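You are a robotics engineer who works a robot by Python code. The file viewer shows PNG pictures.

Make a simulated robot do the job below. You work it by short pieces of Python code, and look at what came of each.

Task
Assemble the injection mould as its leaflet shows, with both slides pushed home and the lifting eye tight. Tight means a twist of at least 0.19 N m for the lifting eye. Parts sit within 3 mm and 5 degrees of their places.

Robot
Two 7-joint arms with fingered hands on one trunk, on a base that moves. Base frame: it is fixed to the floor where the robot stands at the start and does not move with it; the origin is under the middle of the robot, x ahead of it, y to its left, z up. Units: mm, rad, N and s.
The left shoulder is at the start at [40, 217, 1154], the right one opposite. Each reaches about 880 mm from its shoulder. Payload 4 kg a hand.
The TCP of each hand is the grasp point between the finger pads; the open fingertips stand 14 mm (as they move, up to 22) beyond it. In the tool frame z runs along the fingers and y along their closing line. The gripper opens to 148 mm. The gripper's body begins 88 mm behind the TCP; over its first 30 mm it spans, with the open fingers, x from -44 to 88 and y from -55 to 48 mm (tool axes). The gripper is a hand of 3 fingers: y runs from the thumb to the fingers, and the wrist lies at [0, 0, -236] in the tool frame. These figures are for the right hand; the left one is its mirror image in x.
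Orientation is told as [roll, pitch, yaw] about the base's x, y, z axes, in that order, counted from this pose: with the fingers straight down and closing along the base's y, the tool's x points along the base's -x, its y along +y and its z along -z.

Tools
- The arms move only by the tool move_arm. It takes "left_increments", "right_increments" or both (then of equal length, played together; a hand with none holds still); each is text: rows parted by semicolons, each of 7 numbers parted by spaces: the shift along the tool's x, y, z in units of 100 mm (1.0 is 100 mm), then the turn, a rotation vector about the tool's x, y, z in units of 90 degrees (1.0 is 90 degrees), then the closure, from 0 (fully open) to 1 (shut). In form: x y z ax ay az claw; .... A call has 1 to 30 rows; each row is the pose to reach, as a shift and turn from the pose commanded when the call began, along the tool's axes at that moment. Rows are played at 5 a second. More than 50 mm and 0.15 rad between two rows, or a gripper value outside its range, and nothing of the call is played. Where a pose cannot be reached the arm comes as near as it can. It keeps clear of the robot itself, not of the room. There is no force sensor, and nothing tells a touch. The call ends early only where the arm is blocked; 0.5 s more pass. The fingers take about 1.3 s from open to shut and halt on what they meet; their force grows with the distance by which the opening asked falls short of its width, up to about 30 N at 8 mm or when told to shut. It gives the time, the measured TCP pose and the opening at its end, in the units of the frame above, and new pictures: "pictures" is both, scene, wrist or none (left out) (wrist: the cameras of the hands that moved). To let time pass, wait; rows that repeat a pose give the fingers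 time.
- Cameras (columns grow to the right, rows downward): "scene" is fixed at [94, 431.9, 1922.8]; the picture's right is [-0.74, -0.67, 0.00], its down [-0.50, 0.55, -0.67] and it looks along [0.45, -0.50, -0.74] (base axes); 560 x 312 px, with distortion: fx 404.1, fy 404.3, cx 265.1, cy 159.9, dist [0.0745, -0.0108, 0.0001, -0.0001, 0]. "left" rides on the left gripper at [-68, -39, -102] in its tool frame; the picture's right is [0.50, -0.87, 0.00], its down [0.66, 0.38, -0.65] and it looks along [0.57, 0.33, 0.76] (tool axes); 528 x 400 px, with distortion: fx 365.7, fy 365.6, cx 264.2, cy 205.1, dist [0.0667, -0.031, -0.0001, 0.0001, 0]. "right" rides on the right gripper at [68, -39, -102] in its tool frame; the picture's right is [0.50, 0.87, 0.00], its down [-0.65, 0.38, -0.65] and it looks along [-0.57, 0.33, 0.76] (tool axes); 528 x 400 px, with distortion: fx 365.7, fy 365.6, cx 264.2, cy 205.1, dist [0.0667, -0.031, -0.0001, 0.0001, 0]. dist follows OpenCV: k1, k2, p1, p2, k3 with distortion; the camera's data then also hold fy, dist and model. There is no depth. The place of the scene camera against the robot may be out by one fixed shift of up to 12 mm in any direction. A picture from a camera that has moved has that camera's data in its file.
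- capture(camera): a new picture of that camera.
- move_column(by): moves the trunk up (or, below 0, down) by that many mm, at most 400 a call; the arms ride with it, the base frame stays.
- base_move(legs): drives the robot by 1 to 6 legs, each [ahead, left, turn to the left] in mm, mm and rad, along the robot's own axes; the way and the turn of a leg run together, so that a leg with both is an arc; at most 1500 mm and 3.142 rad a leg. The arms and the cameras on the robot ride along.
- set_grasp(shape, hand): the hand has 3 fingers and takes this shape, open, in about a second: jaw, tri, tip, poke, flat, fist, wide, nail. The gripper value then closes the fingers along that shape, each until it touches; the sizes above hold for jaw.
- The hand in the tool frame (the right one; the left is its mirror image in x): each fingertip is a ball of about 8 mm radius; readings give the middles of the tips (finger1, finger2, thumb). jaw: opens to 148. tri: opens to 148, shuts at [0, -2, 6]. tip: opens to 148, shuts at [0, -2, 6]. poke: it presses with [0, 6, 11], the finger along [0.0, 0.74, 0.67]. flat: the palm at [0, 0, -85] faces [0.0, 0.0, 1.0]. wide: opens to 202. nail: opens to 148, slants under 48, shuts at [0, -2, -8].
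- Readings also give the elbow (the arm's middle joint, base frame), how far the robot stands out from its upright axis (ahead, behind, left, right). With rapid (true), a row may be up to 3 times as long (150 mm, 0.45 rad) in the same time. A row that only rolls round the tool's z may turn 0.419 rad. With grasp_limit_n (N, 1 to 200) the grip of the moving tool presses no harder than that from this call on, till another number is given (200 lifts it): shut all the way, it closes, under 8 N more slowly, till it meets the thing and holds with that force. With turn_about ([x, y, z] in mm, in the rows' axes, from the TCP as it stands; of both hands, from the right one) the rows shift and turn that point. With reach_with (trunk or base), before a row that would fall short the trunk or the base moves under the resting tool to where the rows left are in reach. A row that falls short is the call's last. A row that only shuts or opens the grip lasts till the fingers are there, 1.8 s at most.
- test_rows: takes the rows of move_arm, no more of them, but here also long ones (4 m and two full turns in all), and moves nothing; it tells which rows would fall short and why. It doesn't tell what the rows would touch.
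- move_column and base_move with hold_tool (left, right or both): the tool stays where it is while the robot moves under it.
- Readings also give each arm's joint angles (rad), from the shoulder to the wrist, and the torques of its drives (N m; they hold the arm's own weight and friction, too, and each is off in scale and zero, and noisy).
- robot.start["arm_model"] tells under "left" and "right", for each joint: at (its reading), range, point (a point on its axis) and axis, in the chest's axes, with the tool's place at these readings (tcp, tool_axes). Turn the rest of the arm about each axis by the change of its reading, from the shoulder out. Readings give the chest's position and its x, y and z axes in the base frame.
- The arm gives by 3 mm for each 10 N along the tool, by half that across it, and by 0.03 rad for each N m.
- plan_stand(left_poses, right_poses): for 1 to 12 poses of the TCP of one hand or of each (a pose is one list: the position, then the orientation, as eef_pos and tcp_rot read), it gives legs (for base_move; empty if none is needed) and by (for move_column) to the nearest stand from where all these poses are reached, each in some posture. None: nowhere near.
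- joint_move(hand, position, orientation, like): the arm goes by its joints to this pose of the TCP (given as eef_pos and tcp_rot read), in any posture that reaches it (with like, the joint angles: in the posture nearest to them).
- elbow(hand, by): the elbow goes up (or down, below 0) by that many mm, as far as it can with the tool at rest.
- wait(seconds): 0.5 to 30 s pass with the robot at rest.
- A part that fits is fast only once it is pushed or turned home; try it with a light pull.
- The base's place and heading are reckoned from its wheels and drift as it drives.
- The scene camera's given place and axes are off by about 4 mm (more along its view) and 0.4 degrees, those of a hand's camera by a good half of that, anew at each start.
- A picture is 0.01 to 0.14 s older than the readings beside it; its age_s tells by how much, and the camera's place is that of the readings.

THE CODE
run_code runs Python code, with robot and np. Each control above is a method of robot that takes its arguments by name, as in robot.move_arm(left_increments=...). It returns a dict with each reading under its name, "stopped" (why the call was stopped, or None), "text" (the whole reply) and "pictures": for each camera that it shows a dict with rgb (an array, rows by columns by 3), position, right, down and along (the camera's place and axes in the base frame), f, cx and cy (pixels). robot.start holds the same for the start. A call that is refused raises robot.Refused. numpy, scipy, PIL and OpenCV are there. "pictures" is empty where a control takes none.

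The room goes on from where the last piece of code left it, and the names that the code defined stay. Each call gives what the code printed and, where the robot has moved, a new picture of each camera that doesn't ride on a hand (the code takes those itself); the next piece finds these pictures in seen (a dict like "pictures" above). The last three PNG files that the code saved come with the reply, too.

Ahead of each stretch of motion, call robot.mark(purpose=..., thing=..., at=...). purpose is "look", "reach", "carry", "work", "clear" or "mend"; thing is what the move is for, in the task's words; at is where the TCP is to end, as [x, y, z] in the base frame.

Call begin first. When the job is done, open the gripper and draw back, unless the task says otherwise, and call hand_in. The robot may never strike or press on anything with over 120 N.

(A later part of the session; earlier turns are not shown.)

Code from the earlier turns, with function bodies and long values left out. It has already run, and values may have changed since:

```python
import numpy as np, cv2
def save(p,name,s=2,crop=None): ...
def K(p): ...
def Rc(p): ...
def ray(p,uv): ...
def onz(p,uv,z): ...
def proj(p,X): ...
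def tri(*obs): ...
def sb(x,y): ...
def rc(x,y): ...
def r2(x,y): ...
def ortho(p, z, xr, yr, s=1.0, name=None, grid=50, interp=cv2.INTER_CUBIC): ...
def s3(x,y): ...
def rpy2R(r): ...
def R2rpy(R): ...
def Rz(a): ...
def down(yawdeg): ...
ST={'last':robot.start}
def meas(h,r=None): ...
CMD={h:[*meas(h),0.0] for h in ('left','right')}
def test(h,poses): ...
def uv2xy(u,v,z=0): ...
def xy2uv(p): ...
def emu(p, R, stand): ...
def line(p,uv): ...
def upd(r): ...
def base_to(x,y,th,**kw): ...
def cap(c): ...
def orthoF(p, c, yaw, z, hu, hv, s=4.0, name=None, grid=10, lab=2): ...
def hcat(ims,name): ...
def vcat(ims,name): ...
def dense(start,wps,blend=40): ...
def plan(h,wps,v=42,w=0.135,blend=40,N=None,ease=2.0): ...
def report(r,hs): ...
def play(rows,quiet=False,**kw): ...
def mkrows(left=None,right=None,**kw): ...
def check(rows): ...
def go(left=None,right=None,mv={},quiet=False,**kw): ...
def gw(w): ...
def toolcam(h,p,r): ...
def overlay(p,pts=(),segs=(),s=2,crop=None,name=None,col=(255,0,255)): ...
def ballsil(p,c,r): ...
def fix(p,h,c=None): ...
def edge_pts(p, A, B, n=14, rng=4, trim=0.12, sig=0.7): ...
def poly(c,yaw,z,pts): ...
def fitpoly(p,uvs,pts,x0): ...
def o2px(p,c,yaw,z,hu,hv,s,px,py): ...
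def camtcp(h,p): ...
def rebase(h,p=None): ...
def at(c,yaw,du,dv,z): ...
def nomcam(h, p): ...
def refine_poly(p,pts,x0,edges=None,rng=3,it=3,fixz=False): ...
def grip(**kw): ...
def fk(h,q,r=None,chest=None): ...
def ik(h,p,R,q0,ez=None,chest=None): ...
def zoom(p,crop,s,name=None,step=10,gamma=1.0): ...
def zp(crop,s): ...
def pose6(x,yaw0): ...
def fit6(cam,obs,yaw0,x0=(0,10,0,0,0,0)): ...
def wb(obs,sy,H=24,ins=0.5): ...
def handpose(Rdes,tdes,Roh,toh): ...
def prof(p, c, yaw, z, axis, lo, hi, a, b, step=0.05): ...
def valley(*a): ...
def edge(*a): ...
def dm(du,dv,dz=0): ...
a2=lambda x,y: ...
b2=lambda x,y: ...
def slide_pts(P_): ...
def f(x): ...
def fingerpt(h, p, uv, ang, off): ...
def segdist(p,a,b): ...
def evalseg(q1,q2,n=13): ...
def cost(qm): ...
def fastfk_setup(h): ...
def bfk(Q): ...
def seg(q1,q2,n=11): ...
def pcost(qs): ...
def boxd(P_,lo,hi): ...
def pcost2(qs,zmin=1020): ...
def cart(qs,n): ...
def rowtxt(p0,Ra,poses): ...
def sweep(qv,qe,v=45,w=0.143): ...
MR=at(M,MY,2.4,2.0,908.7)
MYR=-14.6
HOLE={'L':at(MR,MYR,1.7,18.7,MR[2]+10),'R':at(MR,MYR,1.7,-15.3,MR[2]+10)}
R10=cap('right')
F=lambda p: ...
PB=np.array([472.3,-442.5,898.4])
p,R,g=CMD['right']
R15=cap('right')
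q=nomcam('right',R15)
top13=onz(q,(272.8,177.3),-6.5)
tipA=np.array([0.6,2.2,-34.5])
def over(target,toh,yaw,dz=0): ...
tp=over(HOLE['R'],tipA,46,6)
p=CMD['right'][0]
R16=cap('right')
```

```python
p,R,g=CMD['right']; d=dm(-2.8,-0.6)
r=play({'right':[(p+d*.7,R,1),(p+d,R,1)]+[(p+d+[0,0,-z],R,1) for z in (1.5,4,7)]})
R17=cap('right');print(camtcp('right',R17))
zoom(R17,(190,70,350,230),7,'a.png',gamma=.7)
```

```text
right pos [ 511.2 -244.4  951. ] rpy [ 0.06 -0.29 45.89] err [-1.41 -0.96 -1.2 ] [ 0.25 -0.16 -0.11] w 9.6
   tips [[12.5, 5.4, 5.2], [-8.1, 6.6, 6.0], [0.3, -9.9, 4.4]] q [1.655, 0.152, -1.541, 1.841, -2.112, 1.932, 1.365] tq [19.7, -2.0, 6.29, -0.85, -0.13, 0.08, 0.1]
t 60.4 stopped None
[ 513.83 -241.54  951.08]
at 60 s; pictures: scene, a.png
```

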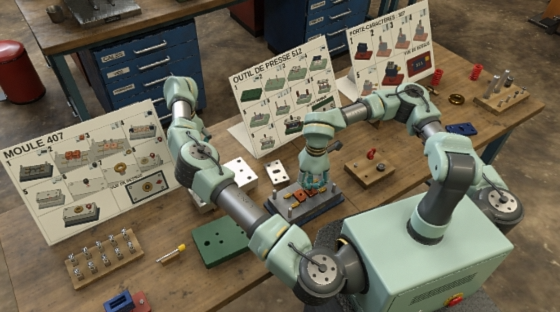

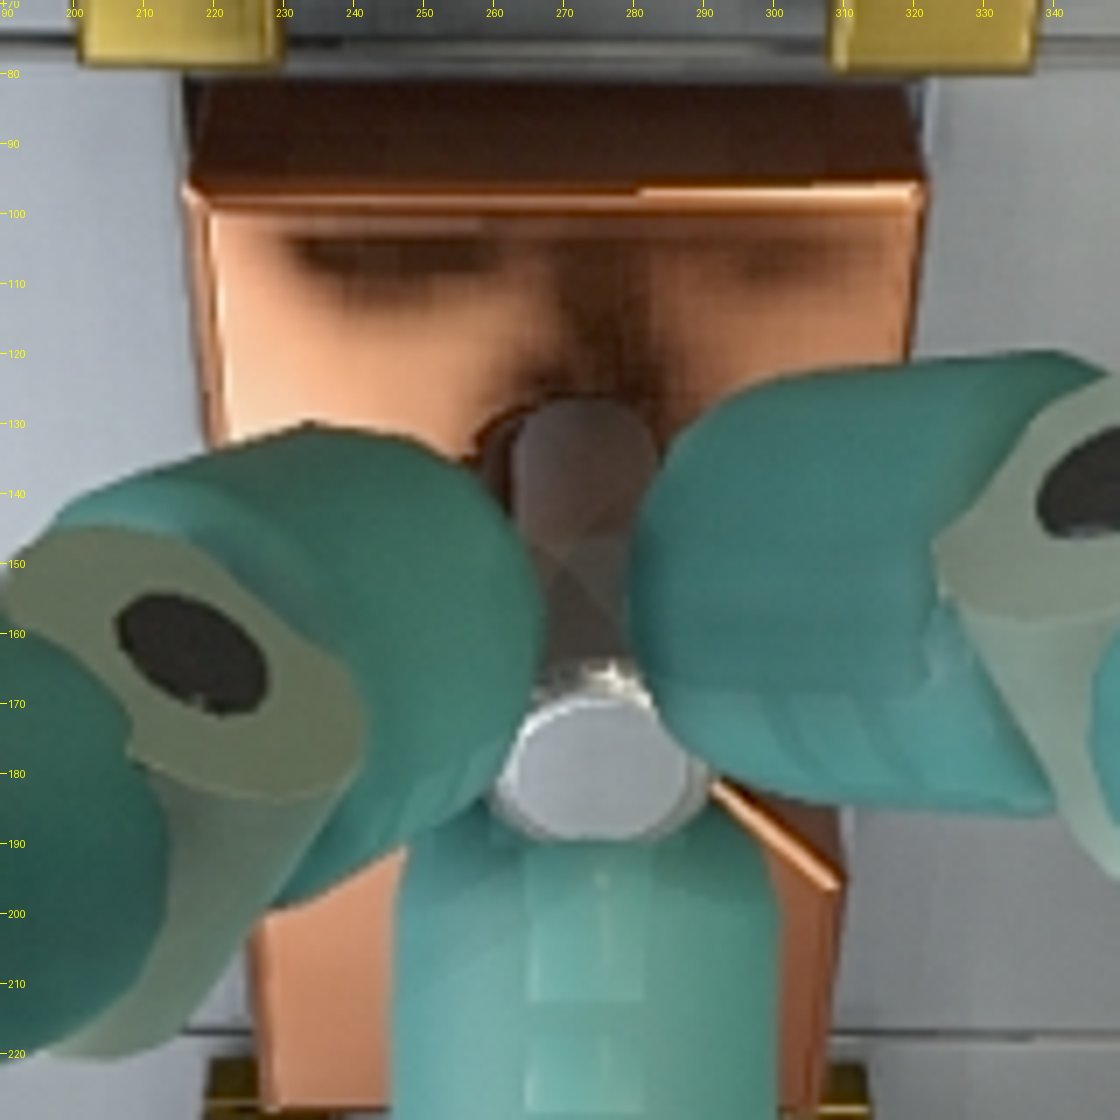

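```python
orthoF(F(R17),MR,MYR,MR[2]+9.5,25,40,16,'c.png',grid=5)
p,R,g=CMD['right']; d=dm(1.5,1.9)
r=play({'right':[(p+[0,0,3.5],R,1),(p+d+[0,0,3.5],R,1)]})
R18=cap('right');print(camtcp('right',R18))
zoom(R18,(190,70,350,230),7,'a.png',gamma=.7)
orthoF(F(R18),MR,MYR,MR[2]+9.5,25,40,16,'b.png',grid=5)
```

```text
right pos [ 512.7 -241.9  952.4] rpy [ 0.06 -0.17 45.89] err [-1.84  0.08 -3.3 ] [ 0.16 -0.08 -0.11] w 9.3
   tips [[10.7, 7.0, 5.3], [-9.2, 4.8, 5.2], [0.3, -9.9, 4.4]] q [1.658, 0.148, -1.539, 1.836, -2.108, 1.934, 1.361] tq [21.15, -1.27, 8.2, -0.93, -0.16, 0.08, 0.08]
t 62.4 stopped None
[ 513.99 -242.49  952.14]
at 62 s; pictures: scene, c.png, a.png, b.png
```

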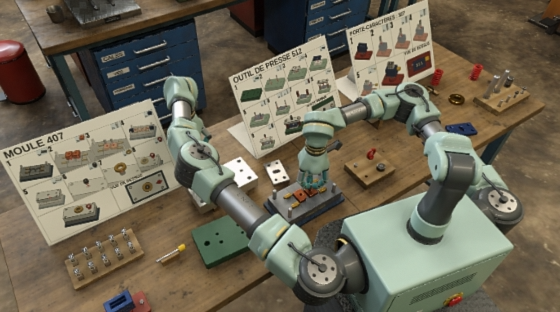

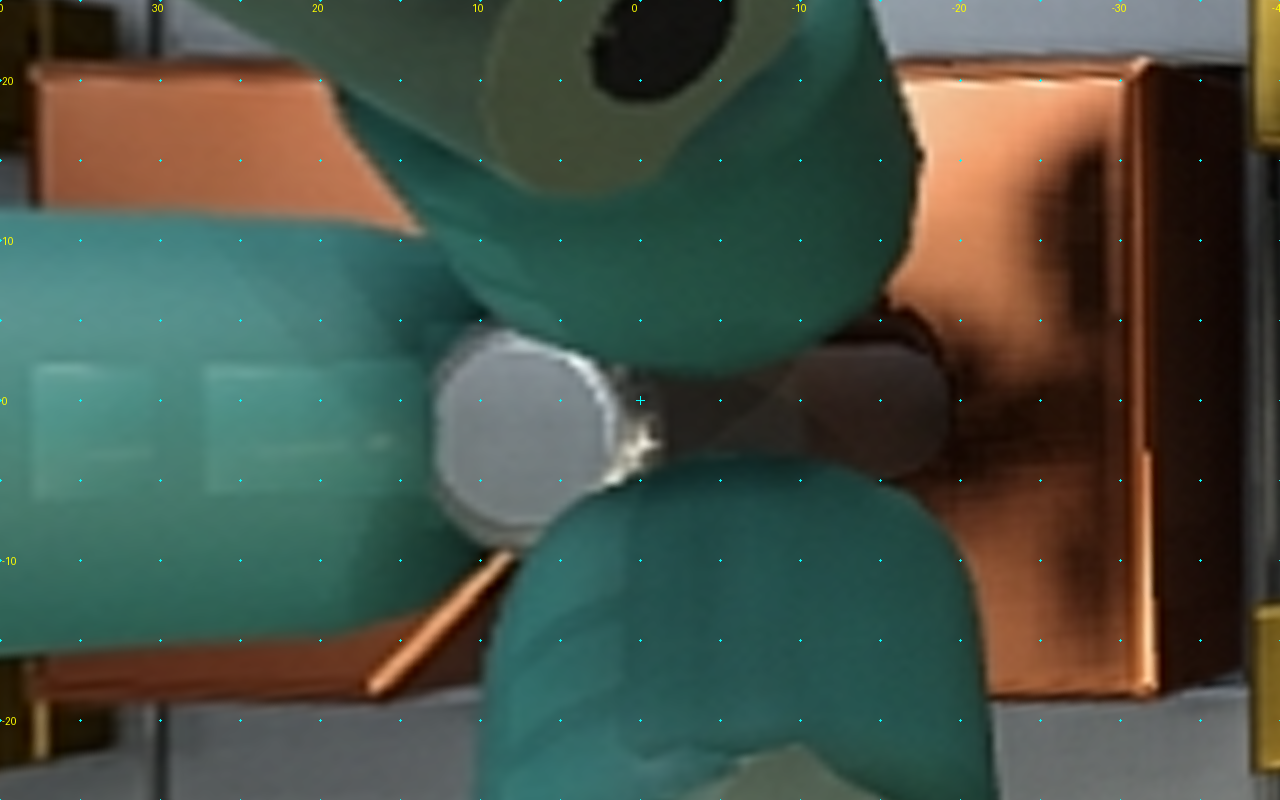

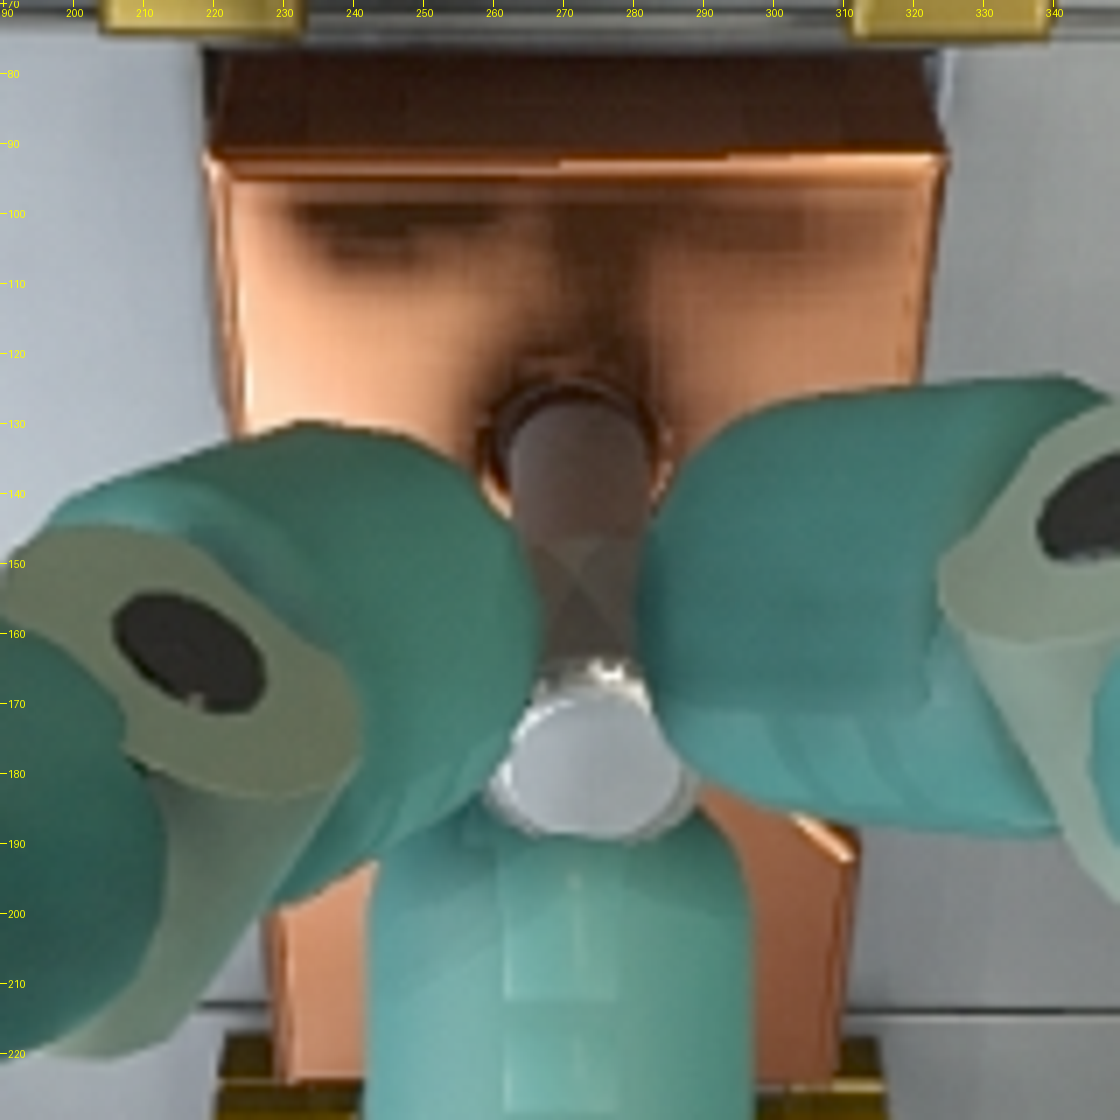

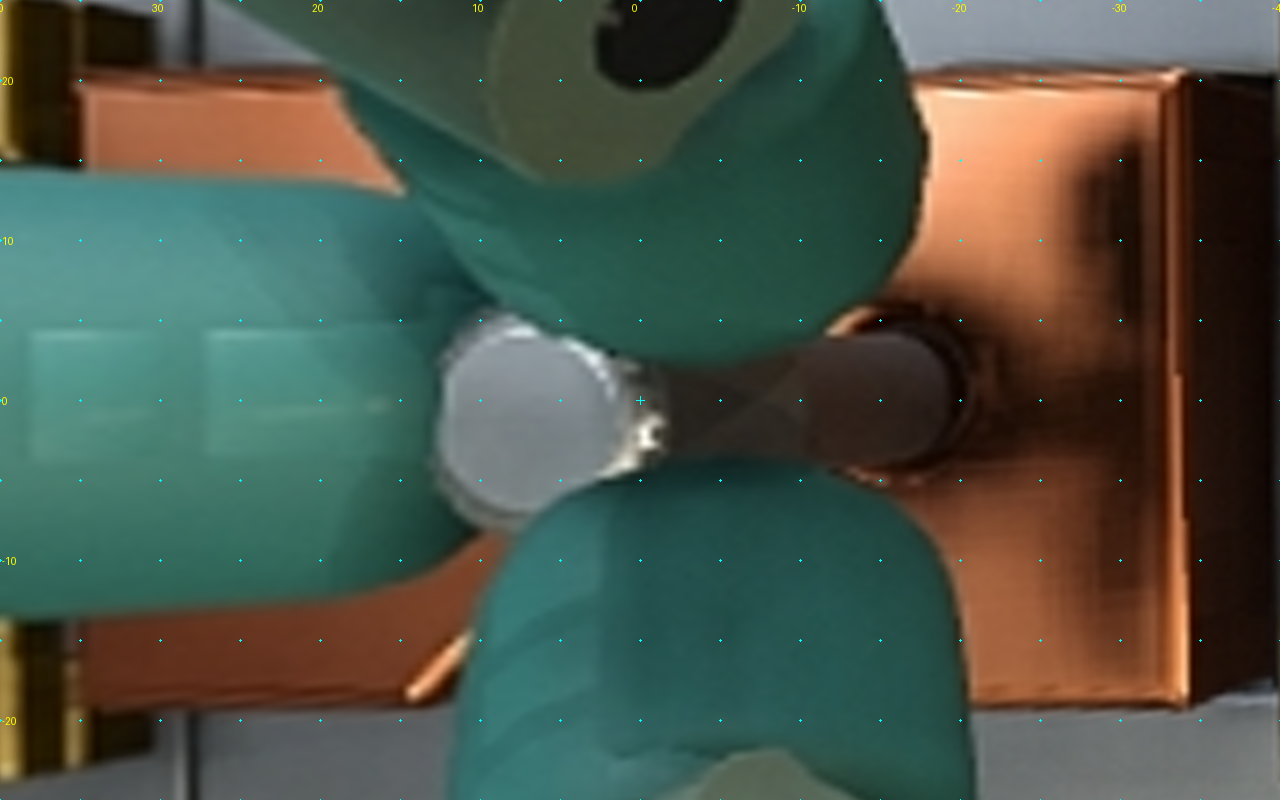

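```python
p,R,g=CMD['right']; d=dm(0.2,0)
r=play({'right':[(p+d+[0,0,-z],R,1) for z in (2,4.5,8,12,15.5,18)]})
R19=cap('right');print(camtcp('right',R19))
zoom(R19,(190,70,350,230),7,'a.png',gamma=.7)
```

```text
right pos [ 513.4 -244.6  935.6] rpy [ 0.06 -0.17 45.89] err [-1.33 -2.57 -2.1 ] [ 0.16 -0.08 -0.11] w 8.7
   tips [[10.7, 7.0, 5.3], [-9.2, 4.8, 5.2], [0.3, -9.9, 4.4]] q [1.628, 0.147, -1.56, 1.838, -2.131, 1.911, 1.374] tq [21.5, -1.0, 8.17, -1.0, -0.23, 0.06, 0.06]
t 64.2 stopped None
[ 514.49 -241.39  935.54]
at 64 s; pictures: scene, a.png
```

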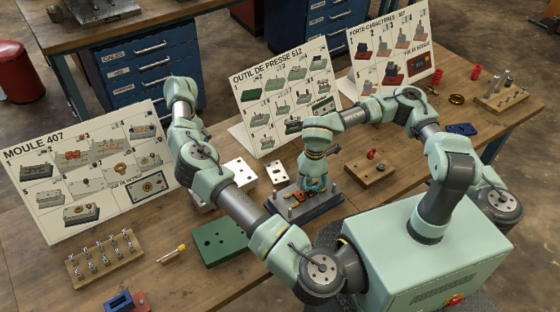

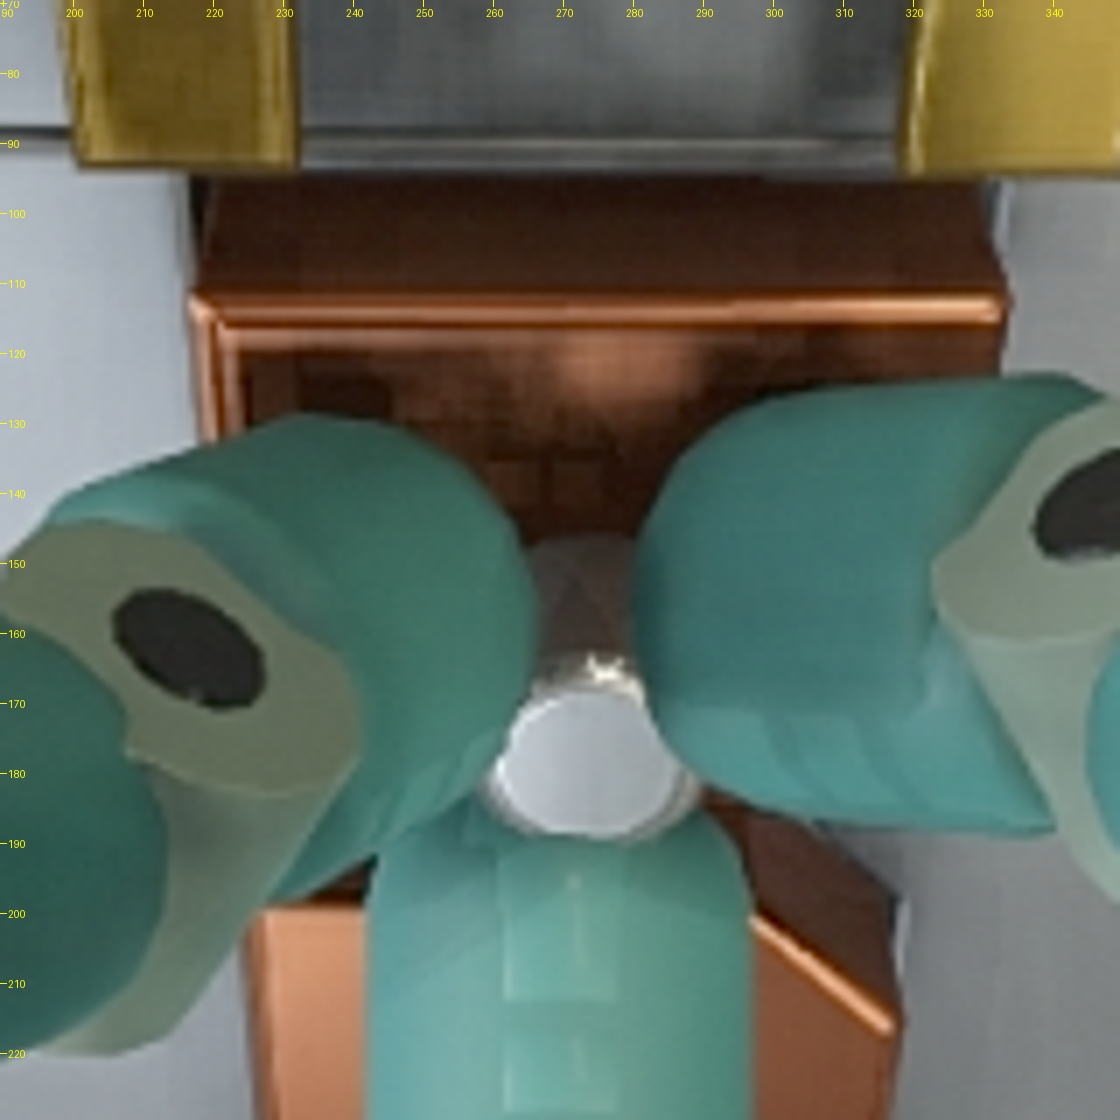

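```python
p,R,g=CMD['right']
robot.mark(purpose='work',thing='press the first core pin home',at=(p-[0,0,3]).tolist())
r=play({'right':[(p+[0,0,-z],R,1) for z in (2,3.5)]})
robot.mark(purpose='clear',thing='the first core pin',at=(p+[0,0,20]).tolist())
r=play({'right':[(p+[0,0,-1],R,gw(14)),(p+[0,0,1],R,gw(28)),(p+[0,0,3],R,gw(30)),(p+[0,0,10],R,gw(30)),(p+[0,0,20],R,gw(30))]})
R20=cap('right');print(camtcp('right',R20))
zoom(R20,(190,50,350,230),6,'a.png',gamma=.7)
```

```text
right pos [ 512.8 -244.9  933.5] rpy [-0.17 -0.23 45.84] err [-1.93 -2.87 -0.7 ] [ 0.05 -0.28 -0.16] w 9.4
   tips [[10.7, 7.0, 5.3], [-9.2, 4.8, 5.2], [0.3, -9.9, 4.4]] q [1.625, 0.147, -1.562, 1.838, -2.136, 1.909, 1.377] tq [19.13, -2.36, 5.69, -0.87, -0.12, -0.02, 0.06]
t 65.3 stopped None
right pos [ 511.5 -243.9  956. ] rpy [ 0.   -0.29 45.89] err [-3.23 -1.87 -1.7 ] [ 0.21 -0.2  -0.11] w 28.7
   tips [[20.3, 12.4, 5.3], [-20.2, 11.0, 5.8], [0.7, -22.5, 6.1]] q [1.665, 0.148, -1.538, 1.84, -2.103, 1.934, 1.365] tq [22.02, -1.19, 8.39, -1.18, -0.09, 0.13, 0.03]
t 66.8 stopped None
[ 513.   -241.21  956.44]
at 67 s; pictures: scene, a.png
```

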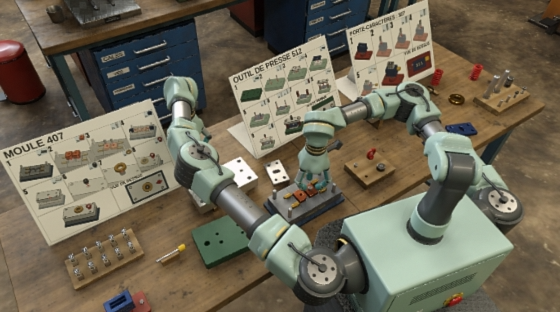

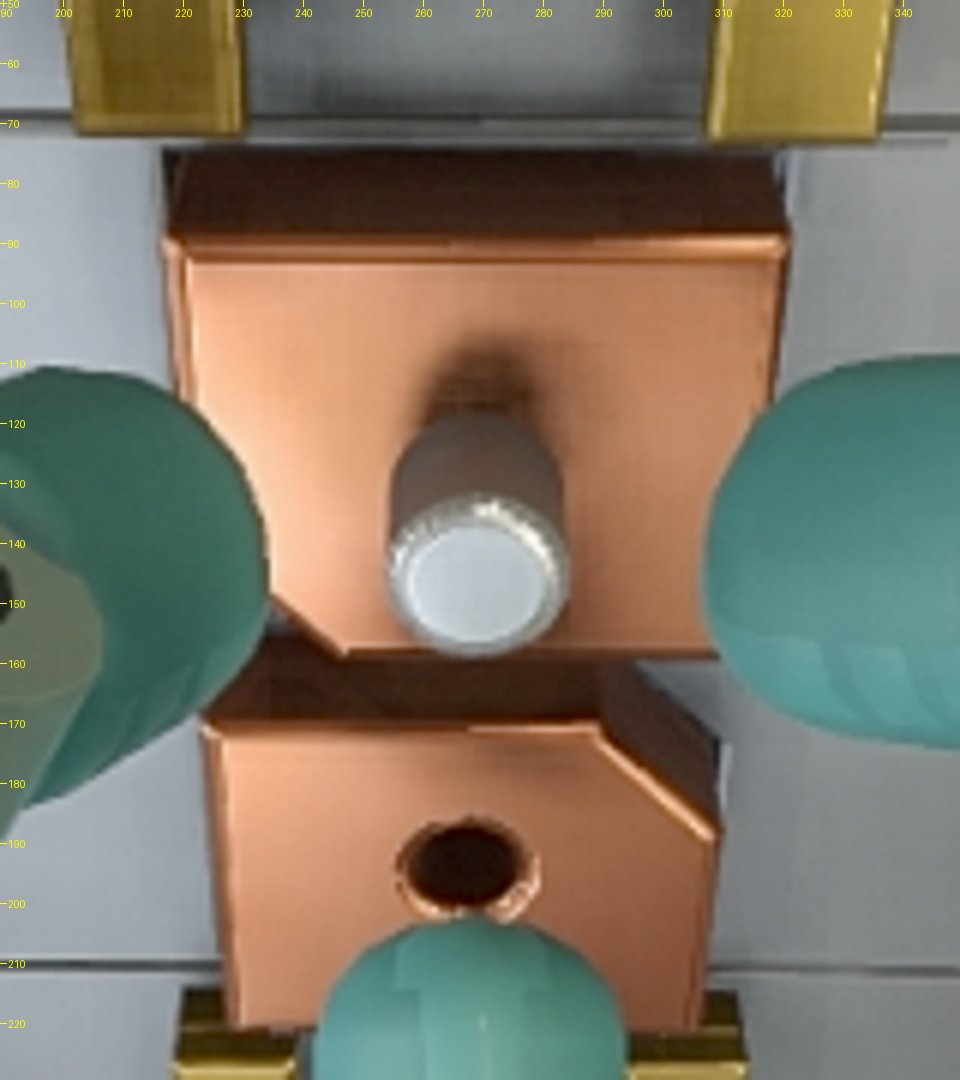

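```python
def soft(h,p,k=0.5): CMD[h][0]=CMD[h][0]+k*(camtcp(h,p)-CMD[h][0])
CMD['right'][0]=CMD['right'][0]+np.array([-0.85,0.3,-2.3])
HL=onz(F(R20),zp((190,50),6)(467,868),918.2); print(HL,HOLE['L'])
p=CMD['right'][0]
tp=at(PB,46,0,-0.8,914)
robot.mark(purpose='reach',thing='the second core pin',at=[tp[0],tp[1],905])
r=go(right=[(p+[0,0,40],down(46),gw(30)),(np.array([tp[0],tp[1],995]),down(46),gw(28)),(tp,down(46),gw(28))],v=32,blend=30)
R21=cap('right');print(camtcp('right',R21)); zoom(R21,(170,70,370,250),5,'a.png',gamma=.8)
```

```text
[ 521.72 -206.85  918.2 ] [ 522.87 -208.71  918.7 ]
right pos [ 472.2 -446.3  914. ] rpy [ 0.06 -0.29 45.89] err [-0.68 -3.24  0.  ] [ 0.25 -0.16 -0.11] w 27.6
   tips [[18.9, 10.3, 6.6], [-18.9, 11.0, 6.5], [0.7, -22.5, 6.1]] q [1.613, 0.658, -1.627, 1.937, -2.138, 1.848, 0.991] tq [20.26, -2.49, 8.16, -0.87, -0.18, 0.03, 0.14]
t 70.1 stopped None
[ 473.03 -444.64  912.98]
at 70 s; pictures: scene, a.png
```

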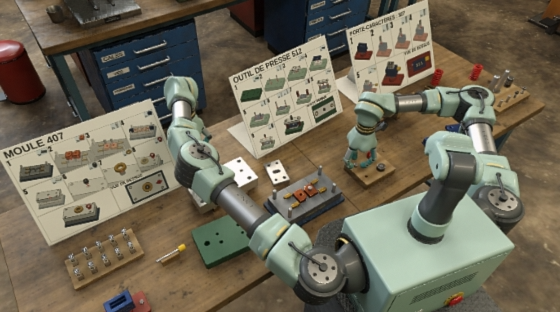

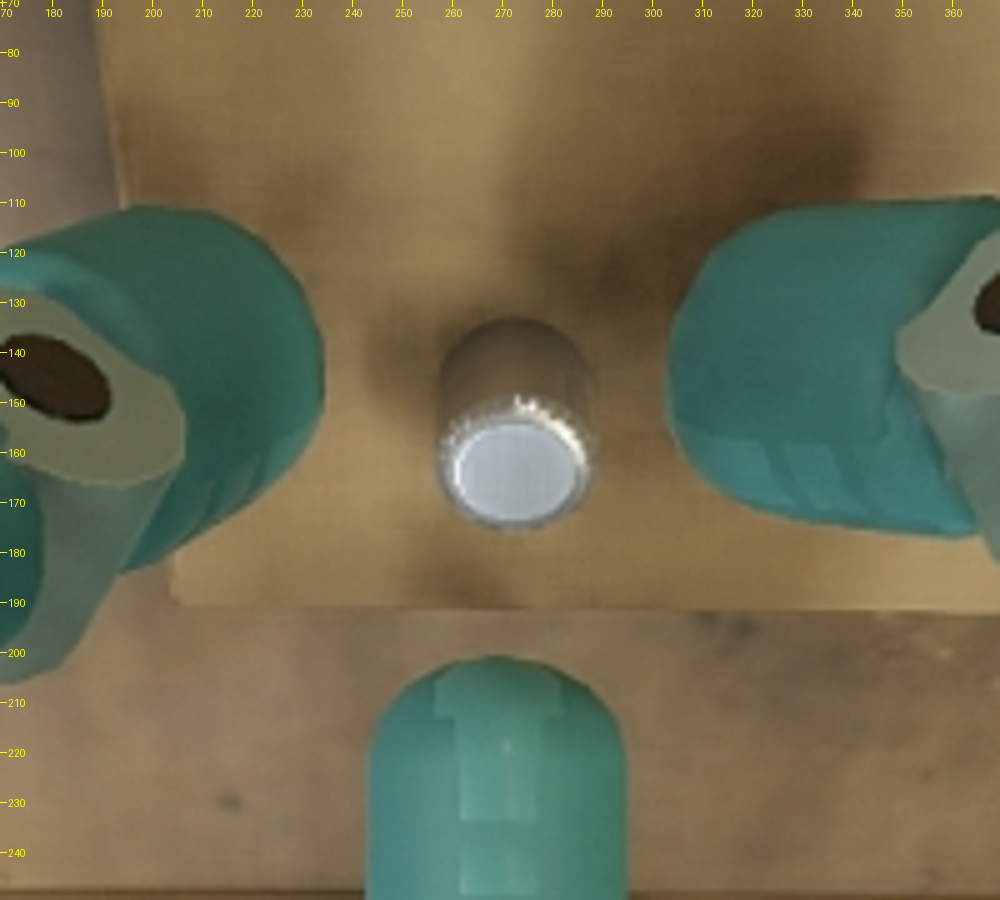

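```python
X=onz(nomcam('right',R21),(272.4,163.7),-14.7);print(X)
p,R,g=CMD['right']; d=Rz(np.radians(46))@(np.array([X[0]-0.3,X[1]-0.8,0]))
r=play({'right':[(p+d*.6+[0,0,-4],R,g),(p+d+[0,0,-7.5],R,g),(p+d+[0,0,-9.5],R,g)]})
R22=cap('right')
r=grip(right=1.0,grasp_limit_n=12)
R23=cap('right');print(camtcp('right',R23))
hcat([zoom(R22,(190,110,350,270),5),zoom(R23,(190,110,350,270),5)],'a.png')
```

```text
[  0.68   1.69 -14.7 ]
right pos [ 471.9 -443.9  904.4] rpy [ 0.   -0.29 45.89] err [-0.6  -1.74 -0.1 ] [ 0.21 -0.2  -0.11] w 27.6
   tips [[18.9, 10.3, 6.6], [-18.9, 11.0, 6.5], [-0.4, -21.8, 6.5]] q [1.595, 0.656, -1.632, 1.939, -2.152, 1.834, 1.004] tq [19.21, -1.68, 6.83, -0.08, -0.08, 0.01, 0.04]
t 71.2 stopped None
right pos [ 472.1 -444.2  904.8] rpy [-0.11 -0.29 45.89] err [-0.4  -2.04  0.3 ] [ 0.13 -0.28 -0.11] w 7.8
   tips [[11.9, 6.6, 5.7], [-10.7, 6.7, 6.0], [0.4, -11.9, 5.7]] q [1.597, 0.656, -1.632, 1.939, -2.154, 1.834, 1.004] tq [18.84, -1.82, 6.68, -0.4, 0.09, 0.15, 0.05]
t 72.1 stopped None
[ 472.65 -443.85  905.46]
at 72 s; pictures: scene, a.png
```

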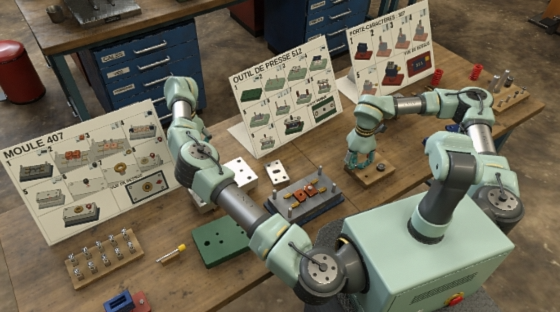

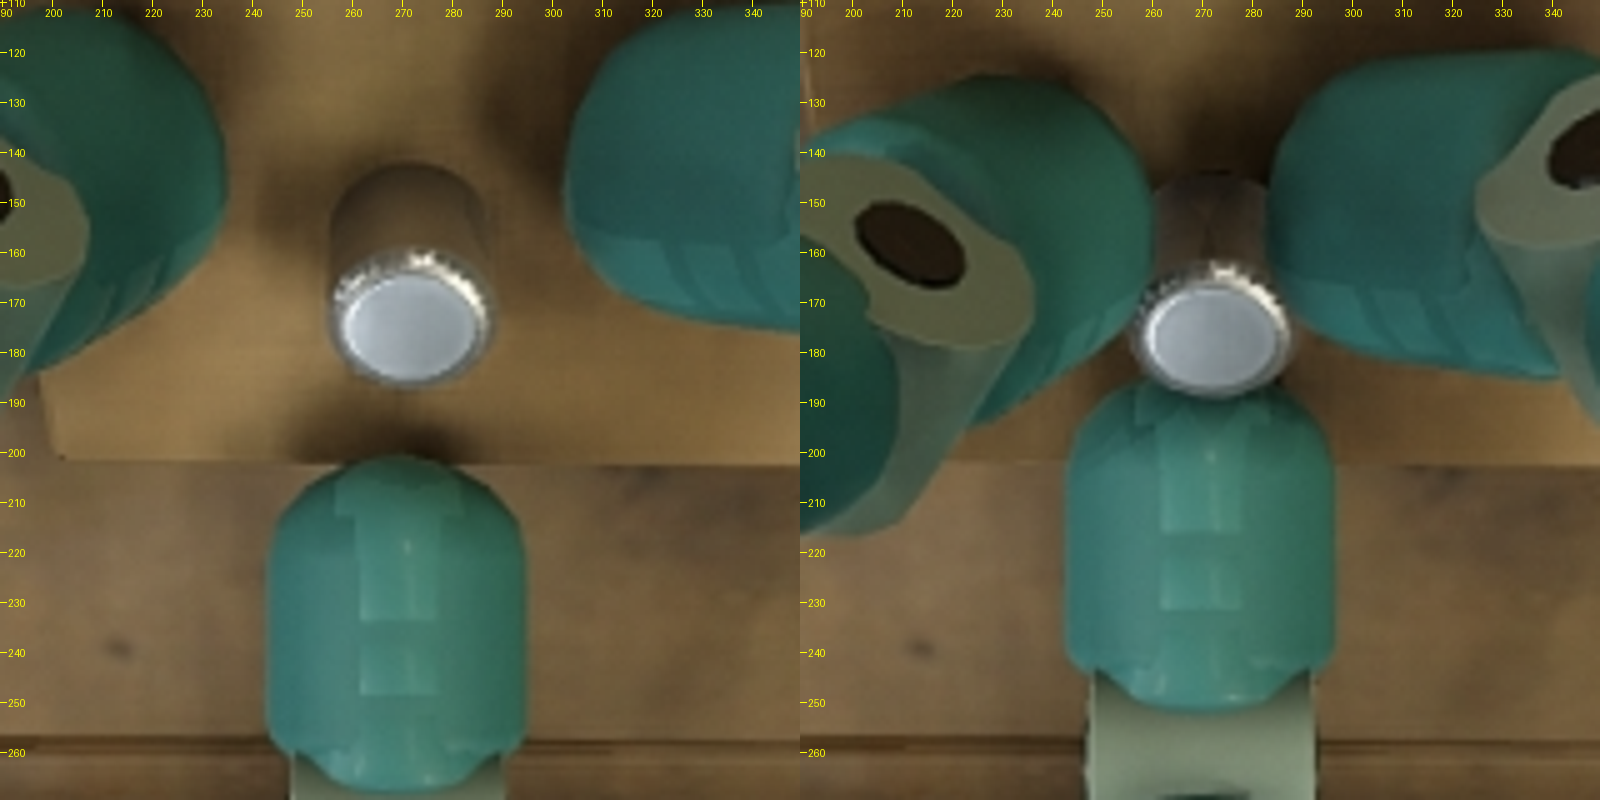

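```python
p,R,g=CMD['right']
tp=over(HL,tipA,46,5.5)
robot.mark(purpose='carry',thing='the second core pin into the left insert',at=(tp-[0,0,22]).tolist())
r=play({'right':[(p+[0,0,z],R,1) for z in (0.6,1.2,1.6,2,4.5,9,15,23,31,39,45)]})
R24=cap('right');print(camtcp('right',R24))
ok=r['right_grip_width']>6.5
hcat([zoom(R15,(220,100,320,200),7,gamma=.7),zoom(R24,(220,100,320,200),7,gamma=.7)],'a.png')
```

```text
right pos [ 471.5 -445.1  948.5] rpy [ 0.06 -0.29 45.89] err [-1.   -2.94 -1.  ] [ 0.25 -0.16 -0.11] w 6.7
   tips [[11.2, 6.0, 5.5], [-9.3, 4.6, 5.3], [0.0, -10.3, 5.4]] q [1.679, 0.656, -1.606, 1.936, -2.093, 1.901, 0.963] tq [21.36, -1.81, 8.24, -1.23, -0.12, 0.13, 0.03]
t 74.8 stopped None
[ 472.23 -442.74  947.68]
at 75 s; pictures: scene, a.png
```

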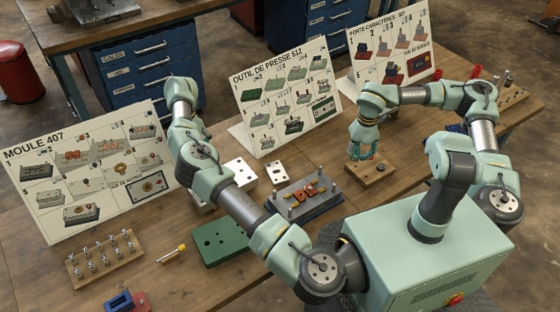

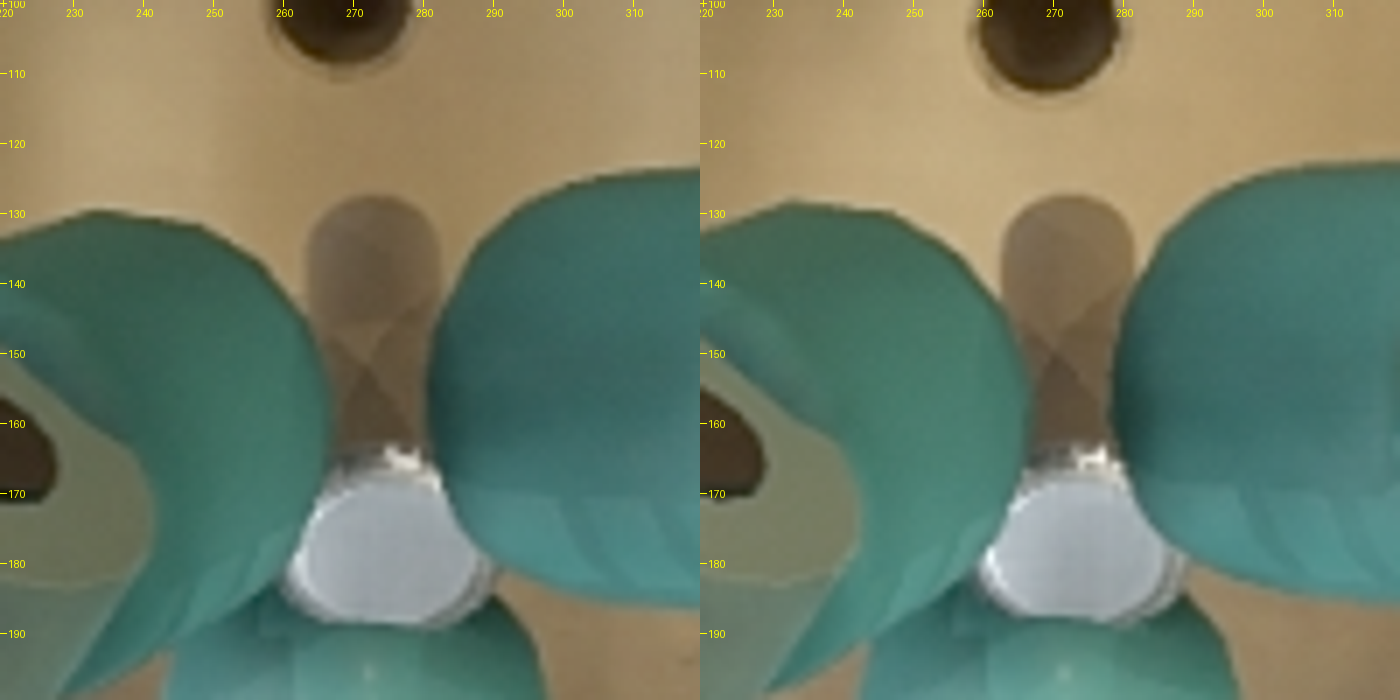

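```python
soft('right',R24,0.4)
tp=np.array([522.7,-209.0,955.]); p=CMD['right'][0]
r=go(right=[(p+[0,0,55],down(46),1),(tp+[0,0,48],down(46),1),(tp,down(46),1)],v=30,blend=30)
R25=cap('right');print(camtcp('right',R25))
zoom(R25,(190,50,350,210),6,'a.png',gamma=.7)
orthoF(F(R25),MR,MYR,MR[2]+9.3,25,45,15,'b.png',grid=5)
```

```text
right pos [ 522.3 -211.4  953.9] rpy [ 0.06 -0.29 45.89] err [-0.4 -2.4 -1.1] [ 0.25 -0.16 -0.11] w 6.7
   tips [[11.2, 6.0, 5.5], [-9.1, 5.9, 5.4], [0.0, -10.3, 5.4]] q [1.662, 0.058, -1.541, 1.768, -2.105, 1.93, 1.386] tq [20.82, -1.67, 7.93, -1.19, -0.22, 0.0, 0.12]
t 78.7 stopped None
[ 523.83 -210.64  955.08]
at 79 s; pictures: scene, a.png, b.png
```

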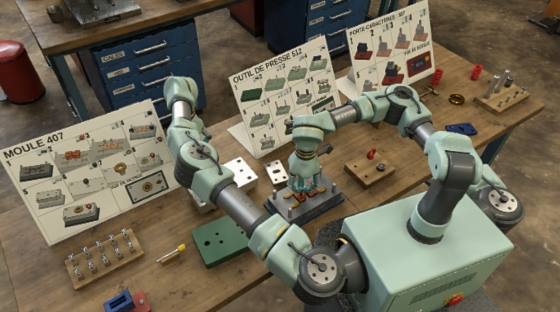

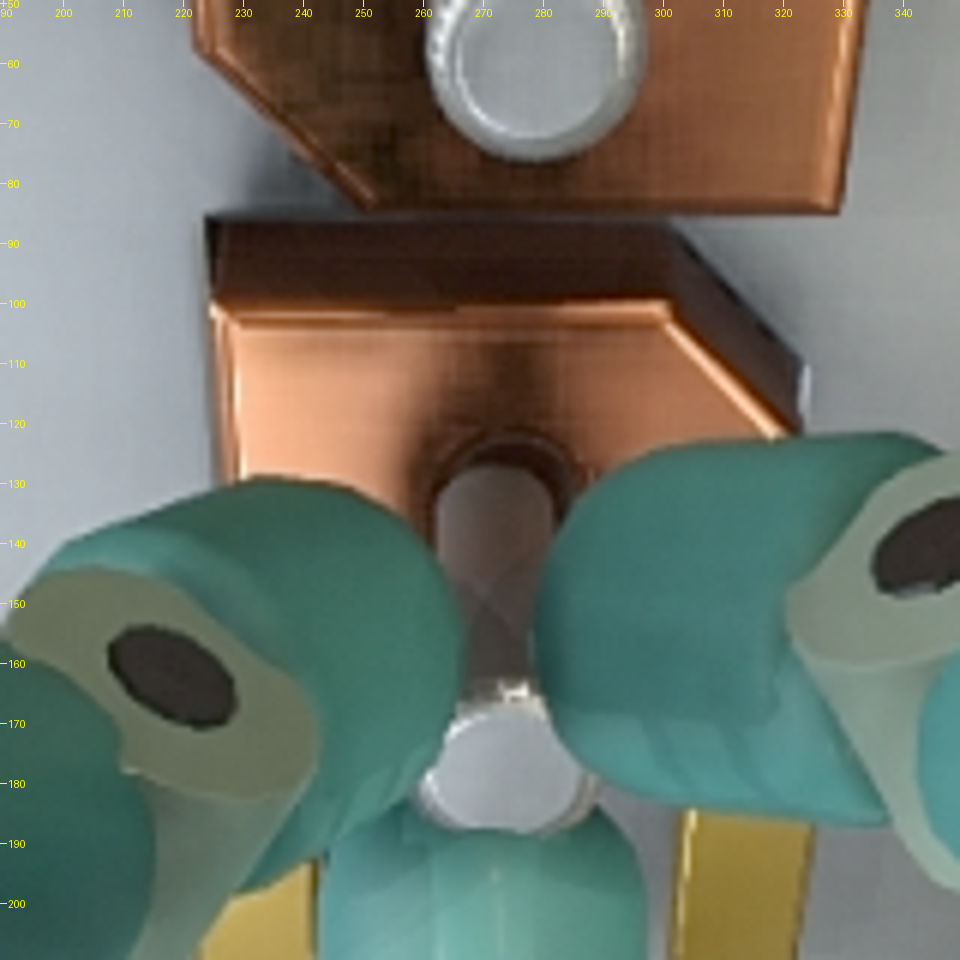

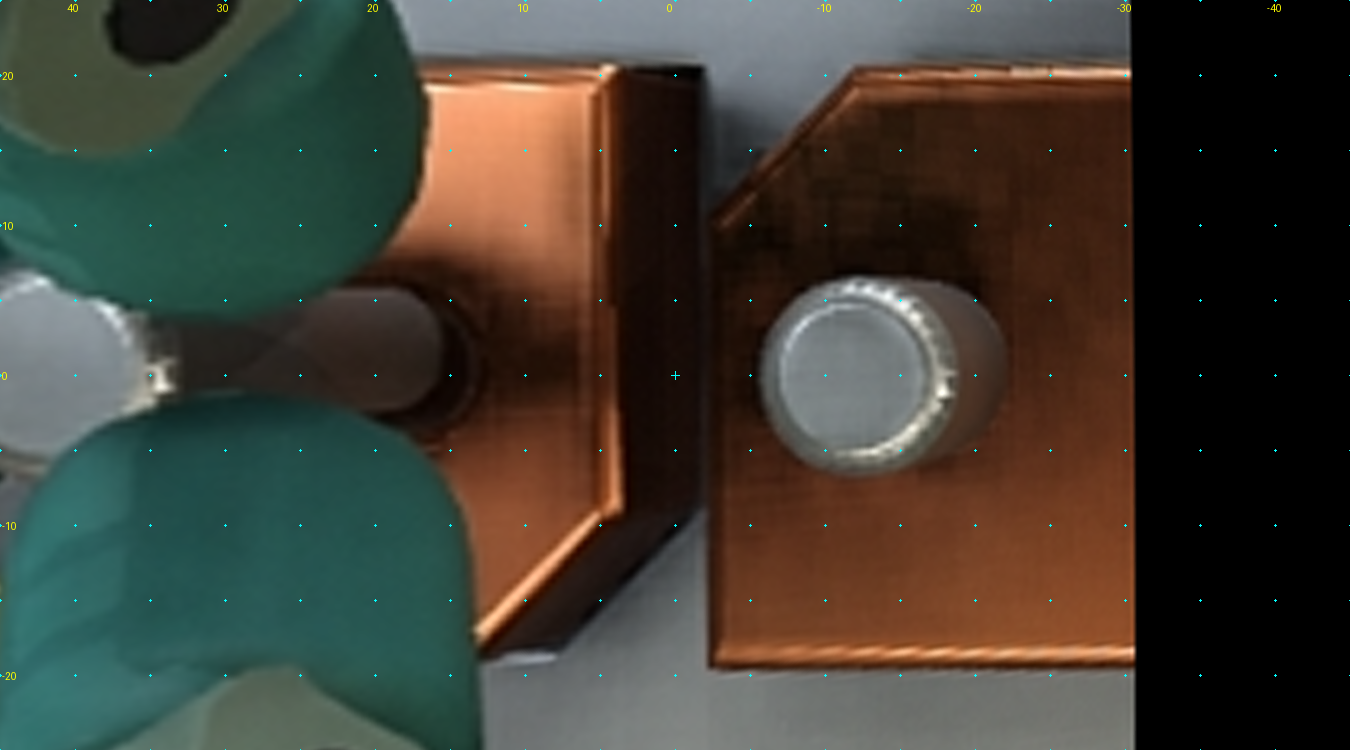

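```python
p,R,g=CMD['right']; d=dm(-0.6,0.8); tq0=np.array(ST['last']['right_joint torques'])
r=play({'right':[(p+d*k+[0,0,-z],R,1) for k,z in ((.8,1),(1,2.5),(1,5),(1,8))]})
dq=np.array(r['right_joint torques'])-tq0; print(dq)
R26=cap('right');print(camtcp('right',R26)); zoom(R26,(190,70,350,210),5,'a.png',gamma=.7)
if dq[2]>-1.3 and r['right_eef_pos'][2]<949.5:
    robot.mark(purpose='work',thing='press the second core pin home',at=(p-[0,0,23]).tolist())
    r=play({'right':[(p+d+[0,0,-z],R,1) for z in (11,15,19,22,23.5)]})
    R27=cap('right');print(camtcp('right',R27)); zoom(R27,(190,70,350,210),5,'b.png',gamma=.7)
```

```text
right pos [ 521.4 -212.   947.3] rpy [ 0.06 -0.17 45.89] err [-0.92 -3.93  0.3 ] [ 0.16 -0.08 -0.11] w 6.8
   tips [[11.2, 6.0, 5.5], [-9.1, 5.9, 5.4], [0.0, -10.3, 5.4]] q [1.649, 0.058, -1.548, 1.772, -2.114, 1.922, 1.395] tq [20.97, -1.39, 7.9, -0.76, -0.27, -0.04, 0.13]
t 79.9 stopped None
[ 0.15  0.28 -0.03  0.43 -0.05 -0.04  0.01]
[ 522.39 -209.89  948.44]
right pos [ 521.2 -210.8  933.7] rpy [ 0.   -0.29 45.89] err [-1.12 -2.73  2.2 ] [ 0.21 -0.2  -0.11] w 6.8
   tips [[11.2, 6.0, 5.5], [-9.6, 6.0, 6.2], [0.0, -10.3, 5.4]] q [1.618, 0.058, -1.552, 1.778, -2.147, 1.922, 1.4] tq [18.83, -2.26, 6.65, -0.71, -0.09, 0.06, 0.15]
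t 81.0 stopped None
[ 522.7  -209.31  934.74]
at 81 s; pictures: scene, a.png, b.png
```

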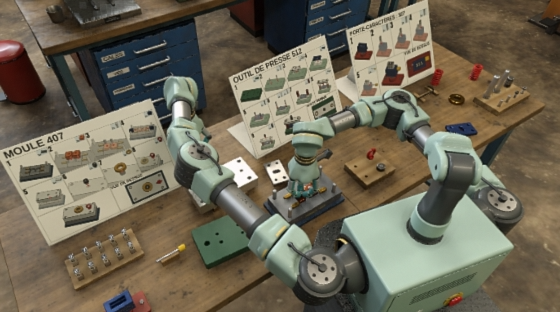

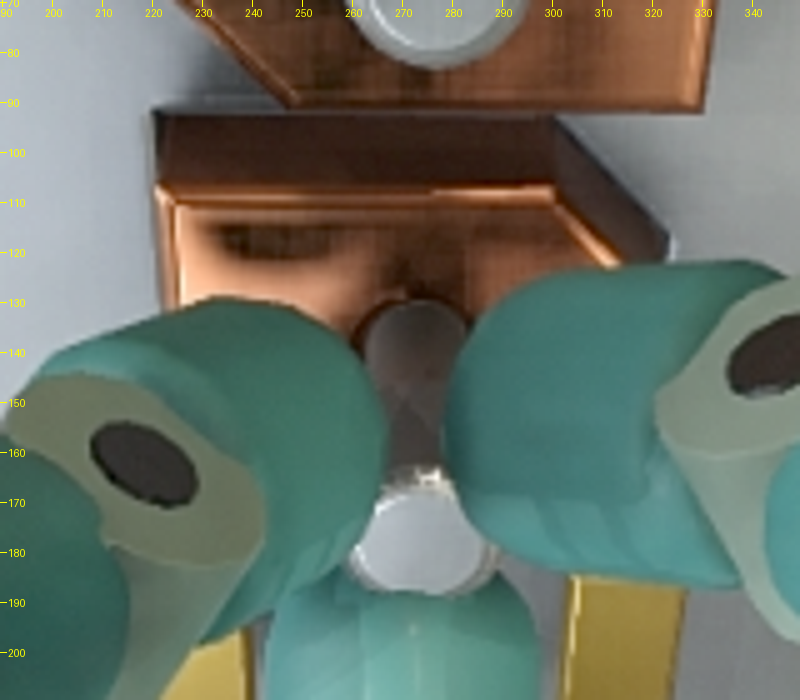

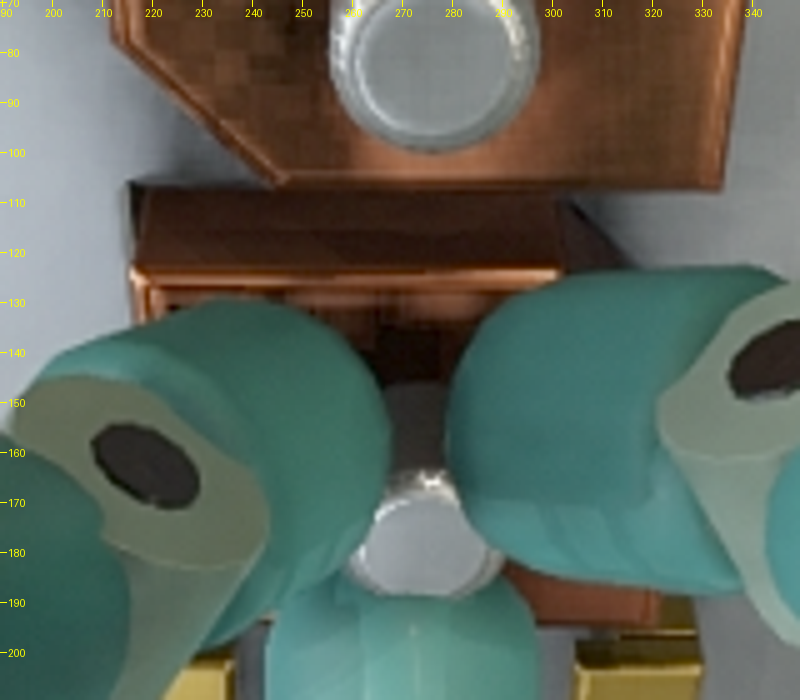

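```python
p,R,g=CMD['right']
robot.mark(purpose='clear',thing='the second core pin',at=(p+[0,0,24]).tolist())
r=play({'right':[(p+[0,0,2.5],R,gw(14)),(p+[0,0,4.5],R,gw(26)),(p+[0,0,6.5],R,gw(28)),(p+[0,0,14],R,gw(28)),(p+[0,0,26],R,gw(30))]})
R28=cap('right');print(camtcp('right',R28)); zoom(R28,(170,0,370,230),5,'a.png',gamma=.7)
L11=cap('left'); FL=lambda p:fix(p,'left')
orthoF(FL(L11),(866,-79),183,881.3,40,40,12,'b.png',grid=5)
```

```text
right pos [ 522.  -210.3  956.8] rpy [ 0.06 -0.17 45.89] err [-0.32 -2.23 -0.7 ] [ 0.16 -0.08 -0.11] w 29.3
   tips [[20.4, 10.8, 5.7], [-20.6, 11.8, 5.1], [0.3, -23.2, 6.1]] q [1.662, 0.056, -1.527, 1.77, -2.112, 1.948, 1.382] tq [21.86, -1.85, 8.52, -0.84, -0.1, 0.14, 0.08]
t 82.5 stopped None
[ 522.29 -209.59  957.24]
at 83 s; pictures: scene, a.png, b.png
```

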